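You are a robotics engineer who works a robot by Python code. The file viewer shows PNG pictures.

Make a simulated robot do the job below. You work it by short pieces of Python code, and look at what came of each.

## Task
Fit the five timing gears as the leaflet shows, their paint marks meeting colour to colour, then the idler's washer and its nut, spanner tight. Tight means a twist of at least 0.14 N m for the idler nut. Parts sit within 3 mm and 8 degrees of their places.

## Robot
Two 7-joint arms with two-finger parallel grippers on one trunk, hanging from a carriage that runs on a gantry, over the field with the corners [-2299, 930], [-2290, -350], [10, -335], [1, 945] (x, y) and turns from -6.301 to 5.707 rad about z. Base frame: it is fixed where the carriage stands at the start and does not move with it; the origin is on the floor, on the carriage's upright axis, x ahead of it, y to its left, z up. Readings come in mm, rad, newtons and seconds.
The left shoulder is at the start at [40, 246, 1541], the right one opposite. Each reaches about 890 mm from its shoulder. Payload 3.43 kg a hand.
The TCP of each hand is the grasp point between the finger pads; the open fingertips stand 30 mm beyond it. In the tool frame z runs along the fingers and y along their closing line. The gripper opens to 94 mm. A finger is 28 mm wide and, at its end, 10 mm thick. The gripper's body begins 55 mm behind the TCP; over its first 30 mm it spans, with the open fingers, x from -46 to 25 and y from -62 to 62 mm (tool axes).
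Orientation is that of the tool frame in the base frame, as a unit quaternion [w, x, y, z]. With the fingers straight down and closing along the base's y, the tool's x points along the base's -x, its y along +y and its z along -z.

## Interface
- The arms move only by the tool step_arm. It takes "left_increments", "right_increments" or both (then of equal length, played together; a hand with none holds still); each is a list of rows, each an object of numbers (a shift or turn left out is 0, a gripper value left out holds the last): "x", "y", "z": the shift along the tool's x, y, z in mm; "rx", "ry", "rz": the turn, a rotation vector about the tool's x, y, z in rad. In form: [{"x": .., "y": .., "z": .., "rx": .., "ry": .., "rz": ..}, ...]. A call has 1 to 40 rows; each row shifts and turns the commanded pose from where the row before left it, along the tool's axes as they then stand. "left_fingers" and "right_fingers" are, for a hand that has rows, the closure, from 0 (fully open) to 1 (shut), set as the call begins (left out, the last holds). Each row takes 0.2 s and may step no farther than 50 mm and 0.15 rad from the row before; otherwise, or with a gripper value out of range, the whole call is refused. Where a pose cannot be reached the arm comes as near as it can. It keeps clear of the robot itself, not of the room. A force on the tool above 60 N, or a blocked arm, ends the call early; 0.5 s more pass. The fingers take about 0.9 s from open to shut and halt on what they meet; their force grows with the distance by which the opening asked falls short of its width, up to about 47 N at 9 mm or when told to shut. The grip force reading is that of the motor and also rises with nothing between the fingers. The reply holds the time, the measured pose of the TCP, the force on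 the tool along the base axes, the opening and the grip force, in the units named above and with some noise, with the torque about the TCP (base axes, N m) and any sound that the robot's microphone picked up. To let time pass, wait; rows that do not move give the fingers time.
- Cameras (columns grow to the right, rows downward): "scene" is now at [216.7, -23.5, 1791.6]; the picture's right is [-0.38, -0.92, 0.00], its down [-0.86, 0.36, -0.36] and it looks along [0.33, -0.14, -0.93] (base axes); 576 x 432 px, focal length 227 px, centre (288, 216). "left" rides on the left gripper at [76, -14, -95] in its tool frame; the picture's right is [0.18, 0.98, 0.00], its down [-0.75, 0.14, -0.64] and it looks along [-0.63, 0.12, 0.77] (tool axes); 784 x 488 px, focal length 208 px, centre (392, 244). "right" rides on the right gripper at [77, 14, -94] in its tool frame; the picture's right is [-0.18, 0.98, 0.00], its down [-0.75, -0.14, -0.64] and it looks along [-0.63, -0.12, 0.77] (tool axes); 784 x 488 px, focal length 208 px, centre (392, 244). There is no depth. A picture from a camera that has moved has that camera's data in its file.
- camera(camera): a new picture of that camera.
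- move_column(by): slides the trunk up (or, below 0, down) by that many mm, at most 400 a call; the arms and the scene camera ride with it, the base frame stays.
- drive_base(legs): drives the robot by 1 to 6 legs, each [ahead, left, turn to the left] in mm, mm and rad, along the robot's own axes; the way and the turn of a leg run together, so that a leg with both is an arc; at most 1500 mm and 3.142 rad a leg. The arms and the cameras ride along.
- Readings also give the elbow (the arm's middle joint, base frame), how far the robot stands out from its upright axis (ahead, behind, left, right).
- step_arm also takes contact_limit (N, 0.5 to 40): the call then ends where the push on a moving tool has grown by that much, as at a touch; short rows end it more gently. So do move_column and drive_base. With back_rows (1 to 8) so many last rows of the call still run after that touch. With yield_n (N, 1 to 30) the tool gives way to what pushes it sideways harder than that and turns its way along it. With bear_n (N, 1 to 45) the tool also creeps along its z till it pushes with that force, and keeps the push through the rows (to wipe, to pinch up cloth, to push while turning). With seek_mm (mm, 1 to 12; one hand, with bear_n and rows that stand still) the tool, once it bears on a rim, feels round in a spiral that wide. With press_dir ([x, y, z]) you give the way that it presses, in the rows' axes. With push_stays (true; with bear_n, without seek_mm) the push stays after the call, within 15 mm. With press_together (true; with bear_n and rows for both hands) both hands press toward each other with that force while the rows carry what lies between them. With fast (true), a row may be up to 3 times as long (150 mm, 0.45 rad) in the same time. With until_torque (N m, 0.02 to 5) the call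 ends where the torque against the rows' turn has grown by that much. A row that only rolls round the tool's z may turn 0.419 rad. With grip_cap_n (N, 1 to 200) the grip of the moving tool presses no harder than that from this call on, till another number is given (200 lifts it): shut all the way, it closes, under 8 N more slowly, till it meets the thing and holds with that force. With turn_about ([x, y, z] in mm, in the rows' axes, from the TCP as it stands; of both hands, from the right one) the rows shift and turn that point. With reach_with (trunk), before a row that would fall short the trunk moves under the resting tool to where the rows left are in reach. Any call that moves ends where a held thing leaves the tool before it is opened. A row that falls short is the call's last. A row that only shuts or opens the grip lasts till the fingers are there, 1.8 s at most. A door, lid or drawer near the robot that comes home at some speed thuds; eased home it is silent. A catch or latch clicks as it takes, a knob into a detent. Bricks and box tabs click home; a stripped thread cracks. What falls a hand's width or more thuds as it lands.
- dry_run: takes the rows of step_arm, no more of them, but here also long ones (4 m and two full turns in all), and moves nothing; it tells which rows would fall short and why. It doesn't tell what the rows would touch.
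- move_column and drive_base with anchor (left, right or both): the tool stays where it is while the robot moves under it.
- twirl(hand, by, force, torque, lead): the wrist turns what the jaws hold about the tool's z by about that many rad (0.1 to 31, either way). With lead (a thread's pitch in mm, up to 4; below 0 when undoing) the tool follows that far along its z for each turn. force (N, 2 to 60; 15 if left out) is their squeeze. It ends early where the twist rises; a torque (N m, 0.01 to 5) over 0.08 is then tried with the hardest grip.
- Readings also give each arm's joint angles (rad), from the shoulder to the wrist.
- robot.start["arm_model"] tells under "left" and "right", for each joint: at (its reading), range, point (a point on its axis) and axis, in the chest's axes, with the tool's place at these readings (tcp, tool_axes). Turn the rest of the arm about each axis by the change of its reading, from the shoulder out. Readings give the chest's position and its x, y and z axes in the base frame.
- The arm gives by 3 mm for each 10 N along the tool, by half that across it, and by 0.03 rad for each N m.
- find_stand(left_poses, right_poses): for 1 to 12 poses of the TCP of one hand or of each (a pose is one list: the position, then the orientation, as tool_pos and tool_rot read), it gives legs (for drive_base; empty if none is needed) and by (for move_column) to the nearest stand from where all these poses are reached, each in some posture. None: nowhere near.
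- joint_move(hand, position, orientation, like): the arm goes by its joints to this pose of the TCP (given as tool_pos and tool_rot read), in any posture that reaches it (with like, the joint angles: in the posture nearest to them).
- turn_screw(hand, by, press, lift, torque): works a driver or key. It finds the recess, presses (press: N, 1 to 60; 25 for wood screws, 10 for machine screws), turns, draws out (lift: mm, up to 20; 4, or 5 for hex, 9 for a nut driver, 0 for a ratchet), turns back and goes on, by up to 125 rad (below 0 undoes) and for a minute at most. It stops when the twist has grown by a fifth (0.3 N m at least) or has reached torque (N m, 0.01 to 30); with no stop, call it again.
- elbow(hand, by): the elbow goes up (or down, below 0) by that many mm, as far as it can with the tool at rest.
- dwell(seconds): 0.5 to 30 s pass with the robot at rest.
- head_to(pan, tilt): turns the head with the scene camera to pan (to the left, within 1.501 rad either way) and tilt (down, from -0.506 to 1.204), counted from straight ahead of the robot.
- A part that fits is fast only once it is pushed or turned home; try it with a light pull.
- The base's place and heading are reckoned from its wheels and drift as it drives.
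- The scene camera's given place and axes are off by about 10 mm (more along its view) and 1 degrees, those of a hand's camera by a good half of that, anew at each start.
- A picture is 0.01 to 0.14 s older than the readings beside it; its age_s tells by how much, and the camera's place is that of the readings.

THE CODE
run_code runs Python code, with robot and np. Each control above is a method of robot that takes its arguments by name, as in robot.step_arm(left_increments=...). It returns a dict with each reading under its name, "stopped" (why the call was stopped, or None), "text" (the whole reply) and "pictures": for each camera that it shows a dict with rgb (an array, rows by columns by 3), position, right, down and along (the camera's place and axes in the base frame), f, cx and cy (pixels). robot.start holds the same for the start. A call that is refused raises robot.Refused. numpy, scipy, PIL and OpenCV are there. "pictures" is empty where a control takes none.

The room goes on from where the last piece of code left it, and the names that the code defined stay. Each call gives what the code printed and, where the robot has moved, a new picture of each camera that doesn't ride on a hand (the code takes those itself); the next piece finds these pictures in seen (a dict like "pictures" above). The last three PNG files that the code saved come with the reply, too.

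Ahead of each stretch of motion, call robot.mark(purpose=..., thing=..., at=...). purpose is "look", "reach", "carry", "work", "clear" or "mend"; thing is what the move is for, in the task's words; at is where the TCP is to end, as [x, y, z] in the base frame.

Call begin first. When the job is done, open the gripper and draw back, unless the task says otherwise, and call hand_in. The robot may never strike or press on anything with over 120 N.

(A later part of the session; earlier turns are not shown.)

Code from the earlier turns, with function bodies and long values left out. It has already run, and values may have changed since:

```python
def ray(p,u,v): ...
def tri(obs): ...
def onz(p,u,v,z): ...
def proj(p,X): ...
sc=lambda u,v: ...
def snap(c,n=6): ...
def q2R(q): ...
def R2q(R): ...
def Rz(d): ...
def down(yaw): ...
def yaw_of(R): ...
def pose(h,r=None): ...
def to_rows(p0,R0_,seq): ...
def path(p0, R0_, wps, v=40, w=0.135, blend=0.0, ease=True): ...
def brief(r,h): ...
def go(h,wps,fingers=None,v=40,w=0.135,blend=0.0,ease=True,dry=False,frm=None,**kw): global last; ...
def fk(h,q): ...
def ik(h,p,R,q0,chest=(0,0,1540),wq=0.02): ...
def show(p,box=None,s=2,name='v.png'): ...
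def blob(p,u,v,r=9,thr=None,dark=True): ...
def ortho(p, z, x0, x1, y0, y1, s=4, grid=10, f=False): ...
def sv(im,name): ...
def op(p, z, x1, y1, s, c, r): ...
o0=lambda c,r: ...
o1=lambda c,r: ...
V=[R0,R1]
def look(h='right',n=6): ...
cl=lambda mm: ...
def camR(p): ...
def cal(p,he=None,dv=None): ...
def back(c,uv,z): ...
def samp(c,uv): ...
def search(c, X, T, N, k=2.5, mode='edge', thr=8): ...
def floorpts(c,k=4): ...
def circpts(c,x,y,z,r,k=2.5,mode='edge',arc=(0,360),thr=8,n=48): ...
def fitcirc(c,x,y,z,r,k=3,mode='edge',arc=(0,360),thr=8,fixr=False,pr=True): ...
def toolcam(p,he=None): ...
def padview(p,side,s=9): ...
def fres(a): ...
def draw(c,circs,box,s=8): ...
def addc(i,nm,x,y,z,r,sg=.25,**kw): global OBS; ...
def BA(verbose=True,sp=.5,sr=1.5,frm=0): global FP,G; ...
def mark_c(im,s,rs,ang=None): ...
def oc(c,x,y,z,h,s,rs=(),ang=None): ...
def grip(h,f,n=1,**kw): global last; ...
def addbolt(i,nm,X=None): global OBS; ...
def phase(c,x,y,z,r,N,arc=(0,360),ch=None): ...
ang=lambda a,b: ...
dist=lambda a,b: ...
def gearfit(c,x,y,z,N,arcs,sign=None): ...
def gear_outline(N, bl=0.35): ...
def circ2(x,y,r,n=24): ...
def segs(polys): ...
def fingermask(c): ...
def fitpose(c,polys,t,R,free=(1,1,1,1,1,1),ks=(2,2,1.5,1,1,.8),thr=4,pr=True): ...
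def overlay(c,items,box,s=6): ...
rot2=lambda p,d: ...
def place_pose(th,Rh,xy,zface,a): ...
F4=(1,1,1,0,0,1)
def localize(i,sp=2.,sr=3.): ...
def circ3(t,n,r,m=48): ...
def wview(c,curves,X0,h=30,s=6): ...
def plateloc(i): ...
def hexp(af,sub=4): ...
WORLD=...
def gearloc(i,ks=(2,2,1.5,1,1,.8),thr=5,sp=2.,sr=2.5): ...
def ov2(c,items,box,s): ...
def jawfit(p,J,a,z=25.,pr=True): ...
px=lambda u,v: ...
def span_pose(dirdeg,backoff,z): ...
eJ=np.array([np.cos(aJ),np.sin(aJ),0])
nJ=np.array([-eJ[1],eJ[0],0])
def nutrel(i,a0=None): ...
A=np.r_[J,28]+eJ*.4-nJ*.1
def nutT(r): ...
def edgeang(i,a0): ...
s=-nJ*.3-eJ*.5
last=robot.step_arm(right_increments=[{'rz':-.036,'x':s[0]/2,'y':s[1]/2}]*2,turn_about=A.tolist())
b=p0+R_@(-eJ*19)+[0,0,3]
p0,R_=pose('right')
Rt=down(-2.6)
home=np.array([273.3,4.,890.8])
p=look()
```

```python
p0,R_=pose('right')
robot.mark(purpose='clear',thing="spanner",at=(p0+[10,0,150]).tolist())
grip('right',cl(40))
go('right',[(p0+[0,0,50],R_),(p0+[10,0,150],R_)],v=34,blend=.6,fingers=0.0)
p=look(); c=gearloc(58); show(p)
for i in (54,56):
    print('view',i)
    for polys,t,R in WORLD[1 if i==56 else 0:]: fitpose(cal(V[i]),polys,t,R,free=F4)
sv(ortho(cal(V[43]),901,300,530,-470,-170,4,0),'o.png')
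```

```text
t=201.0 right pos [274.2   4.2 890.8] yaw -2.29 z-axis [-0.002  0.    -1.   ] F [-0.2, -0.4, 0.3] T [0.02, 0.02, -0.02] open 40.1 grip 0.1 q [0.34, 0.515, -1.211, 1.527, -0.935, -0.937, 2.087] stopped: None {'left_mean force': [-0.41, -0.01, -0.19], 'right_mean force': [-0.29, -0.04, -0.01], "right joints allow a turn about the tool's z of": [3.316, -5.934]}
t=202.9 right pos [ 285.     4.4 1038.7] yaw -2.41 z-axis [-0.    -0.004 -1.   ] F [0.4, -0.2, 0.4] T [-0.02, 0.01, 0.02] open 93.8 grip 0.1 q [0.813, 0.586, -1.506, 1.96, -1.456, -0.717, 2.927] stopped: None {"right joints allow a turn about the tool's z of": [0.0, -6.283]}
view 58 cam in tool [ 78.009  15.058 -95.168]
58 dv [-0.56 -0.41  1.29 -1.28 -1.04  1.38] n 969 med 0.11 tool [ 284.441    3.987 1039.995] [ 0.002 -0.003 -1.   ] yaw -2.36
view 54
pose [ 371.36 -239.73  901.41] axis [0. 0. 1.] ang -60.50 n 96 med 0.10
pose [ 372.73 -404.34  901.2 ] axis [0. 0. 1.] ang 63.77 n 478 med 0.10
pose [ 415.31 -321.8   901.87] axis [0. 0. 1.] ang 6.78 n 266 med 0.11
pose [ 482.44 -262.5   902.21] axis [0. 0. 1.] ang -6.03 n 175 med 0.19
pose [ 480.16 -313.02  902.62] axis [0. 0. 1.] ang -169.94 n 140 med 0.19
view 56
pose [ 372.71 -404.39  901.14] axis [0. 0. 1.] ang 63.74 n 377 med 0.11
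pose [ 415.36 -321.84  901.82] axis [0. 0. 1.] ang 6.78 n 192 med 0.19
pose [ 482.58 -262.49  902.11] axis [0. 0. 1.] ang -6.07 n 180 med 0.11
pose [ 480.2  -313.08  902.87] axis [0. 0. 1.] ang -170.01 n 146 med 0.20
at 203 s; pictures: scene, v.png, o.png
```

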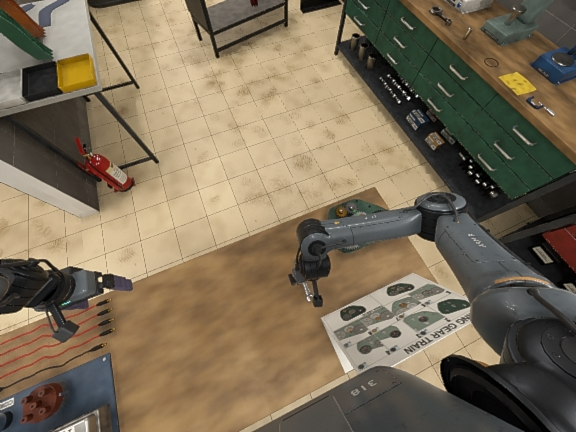

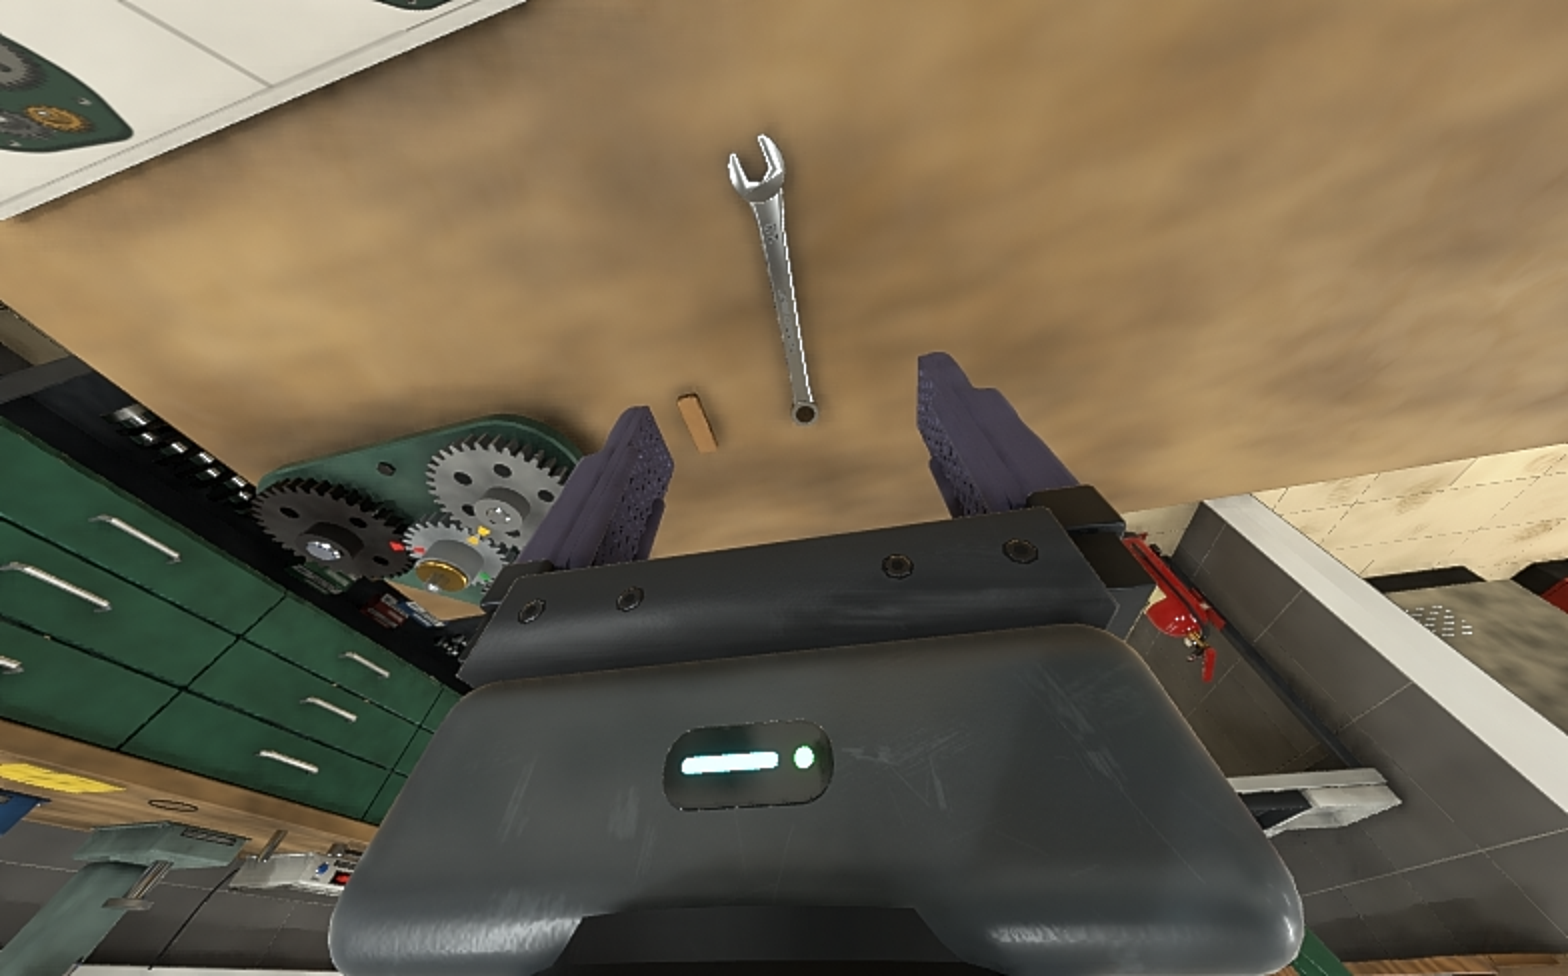

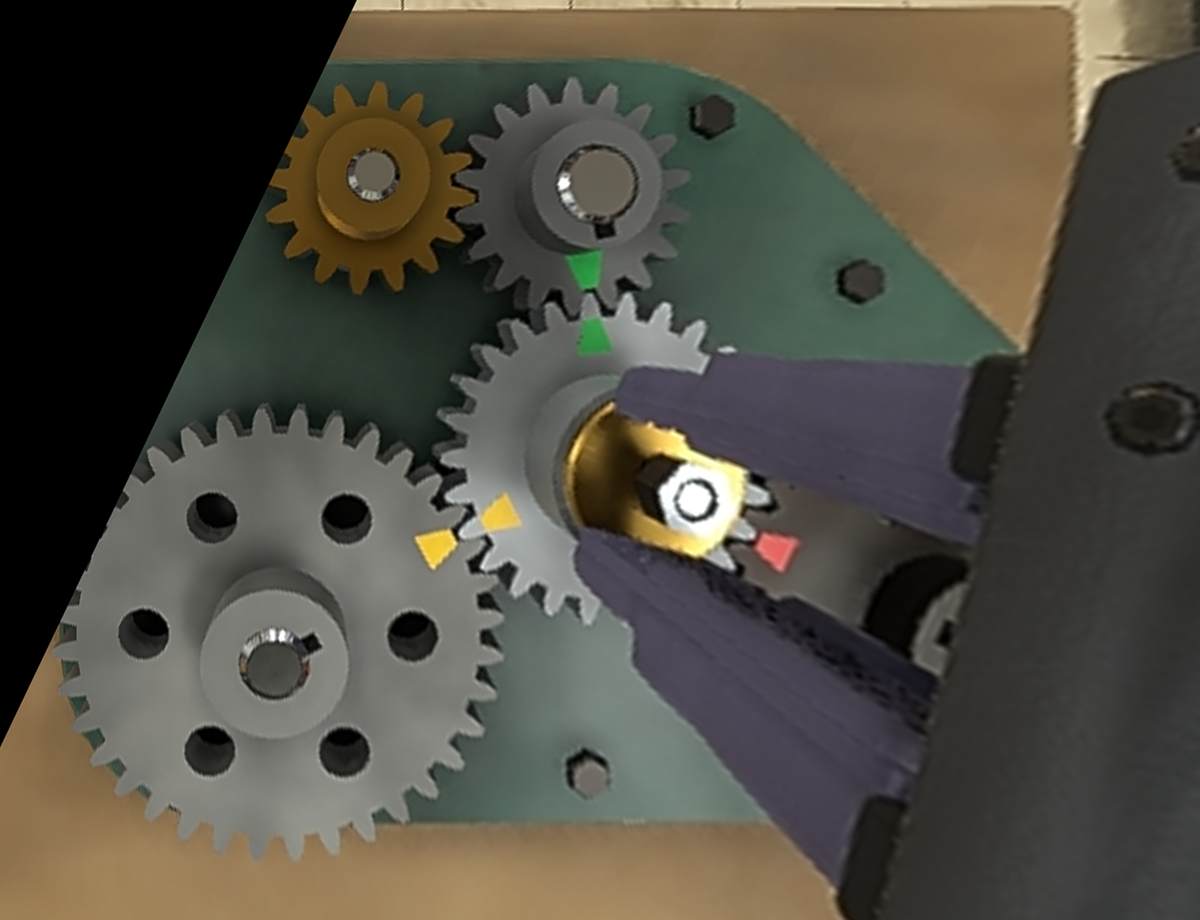

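Request:
hand_in()

```text
Handed in.
```

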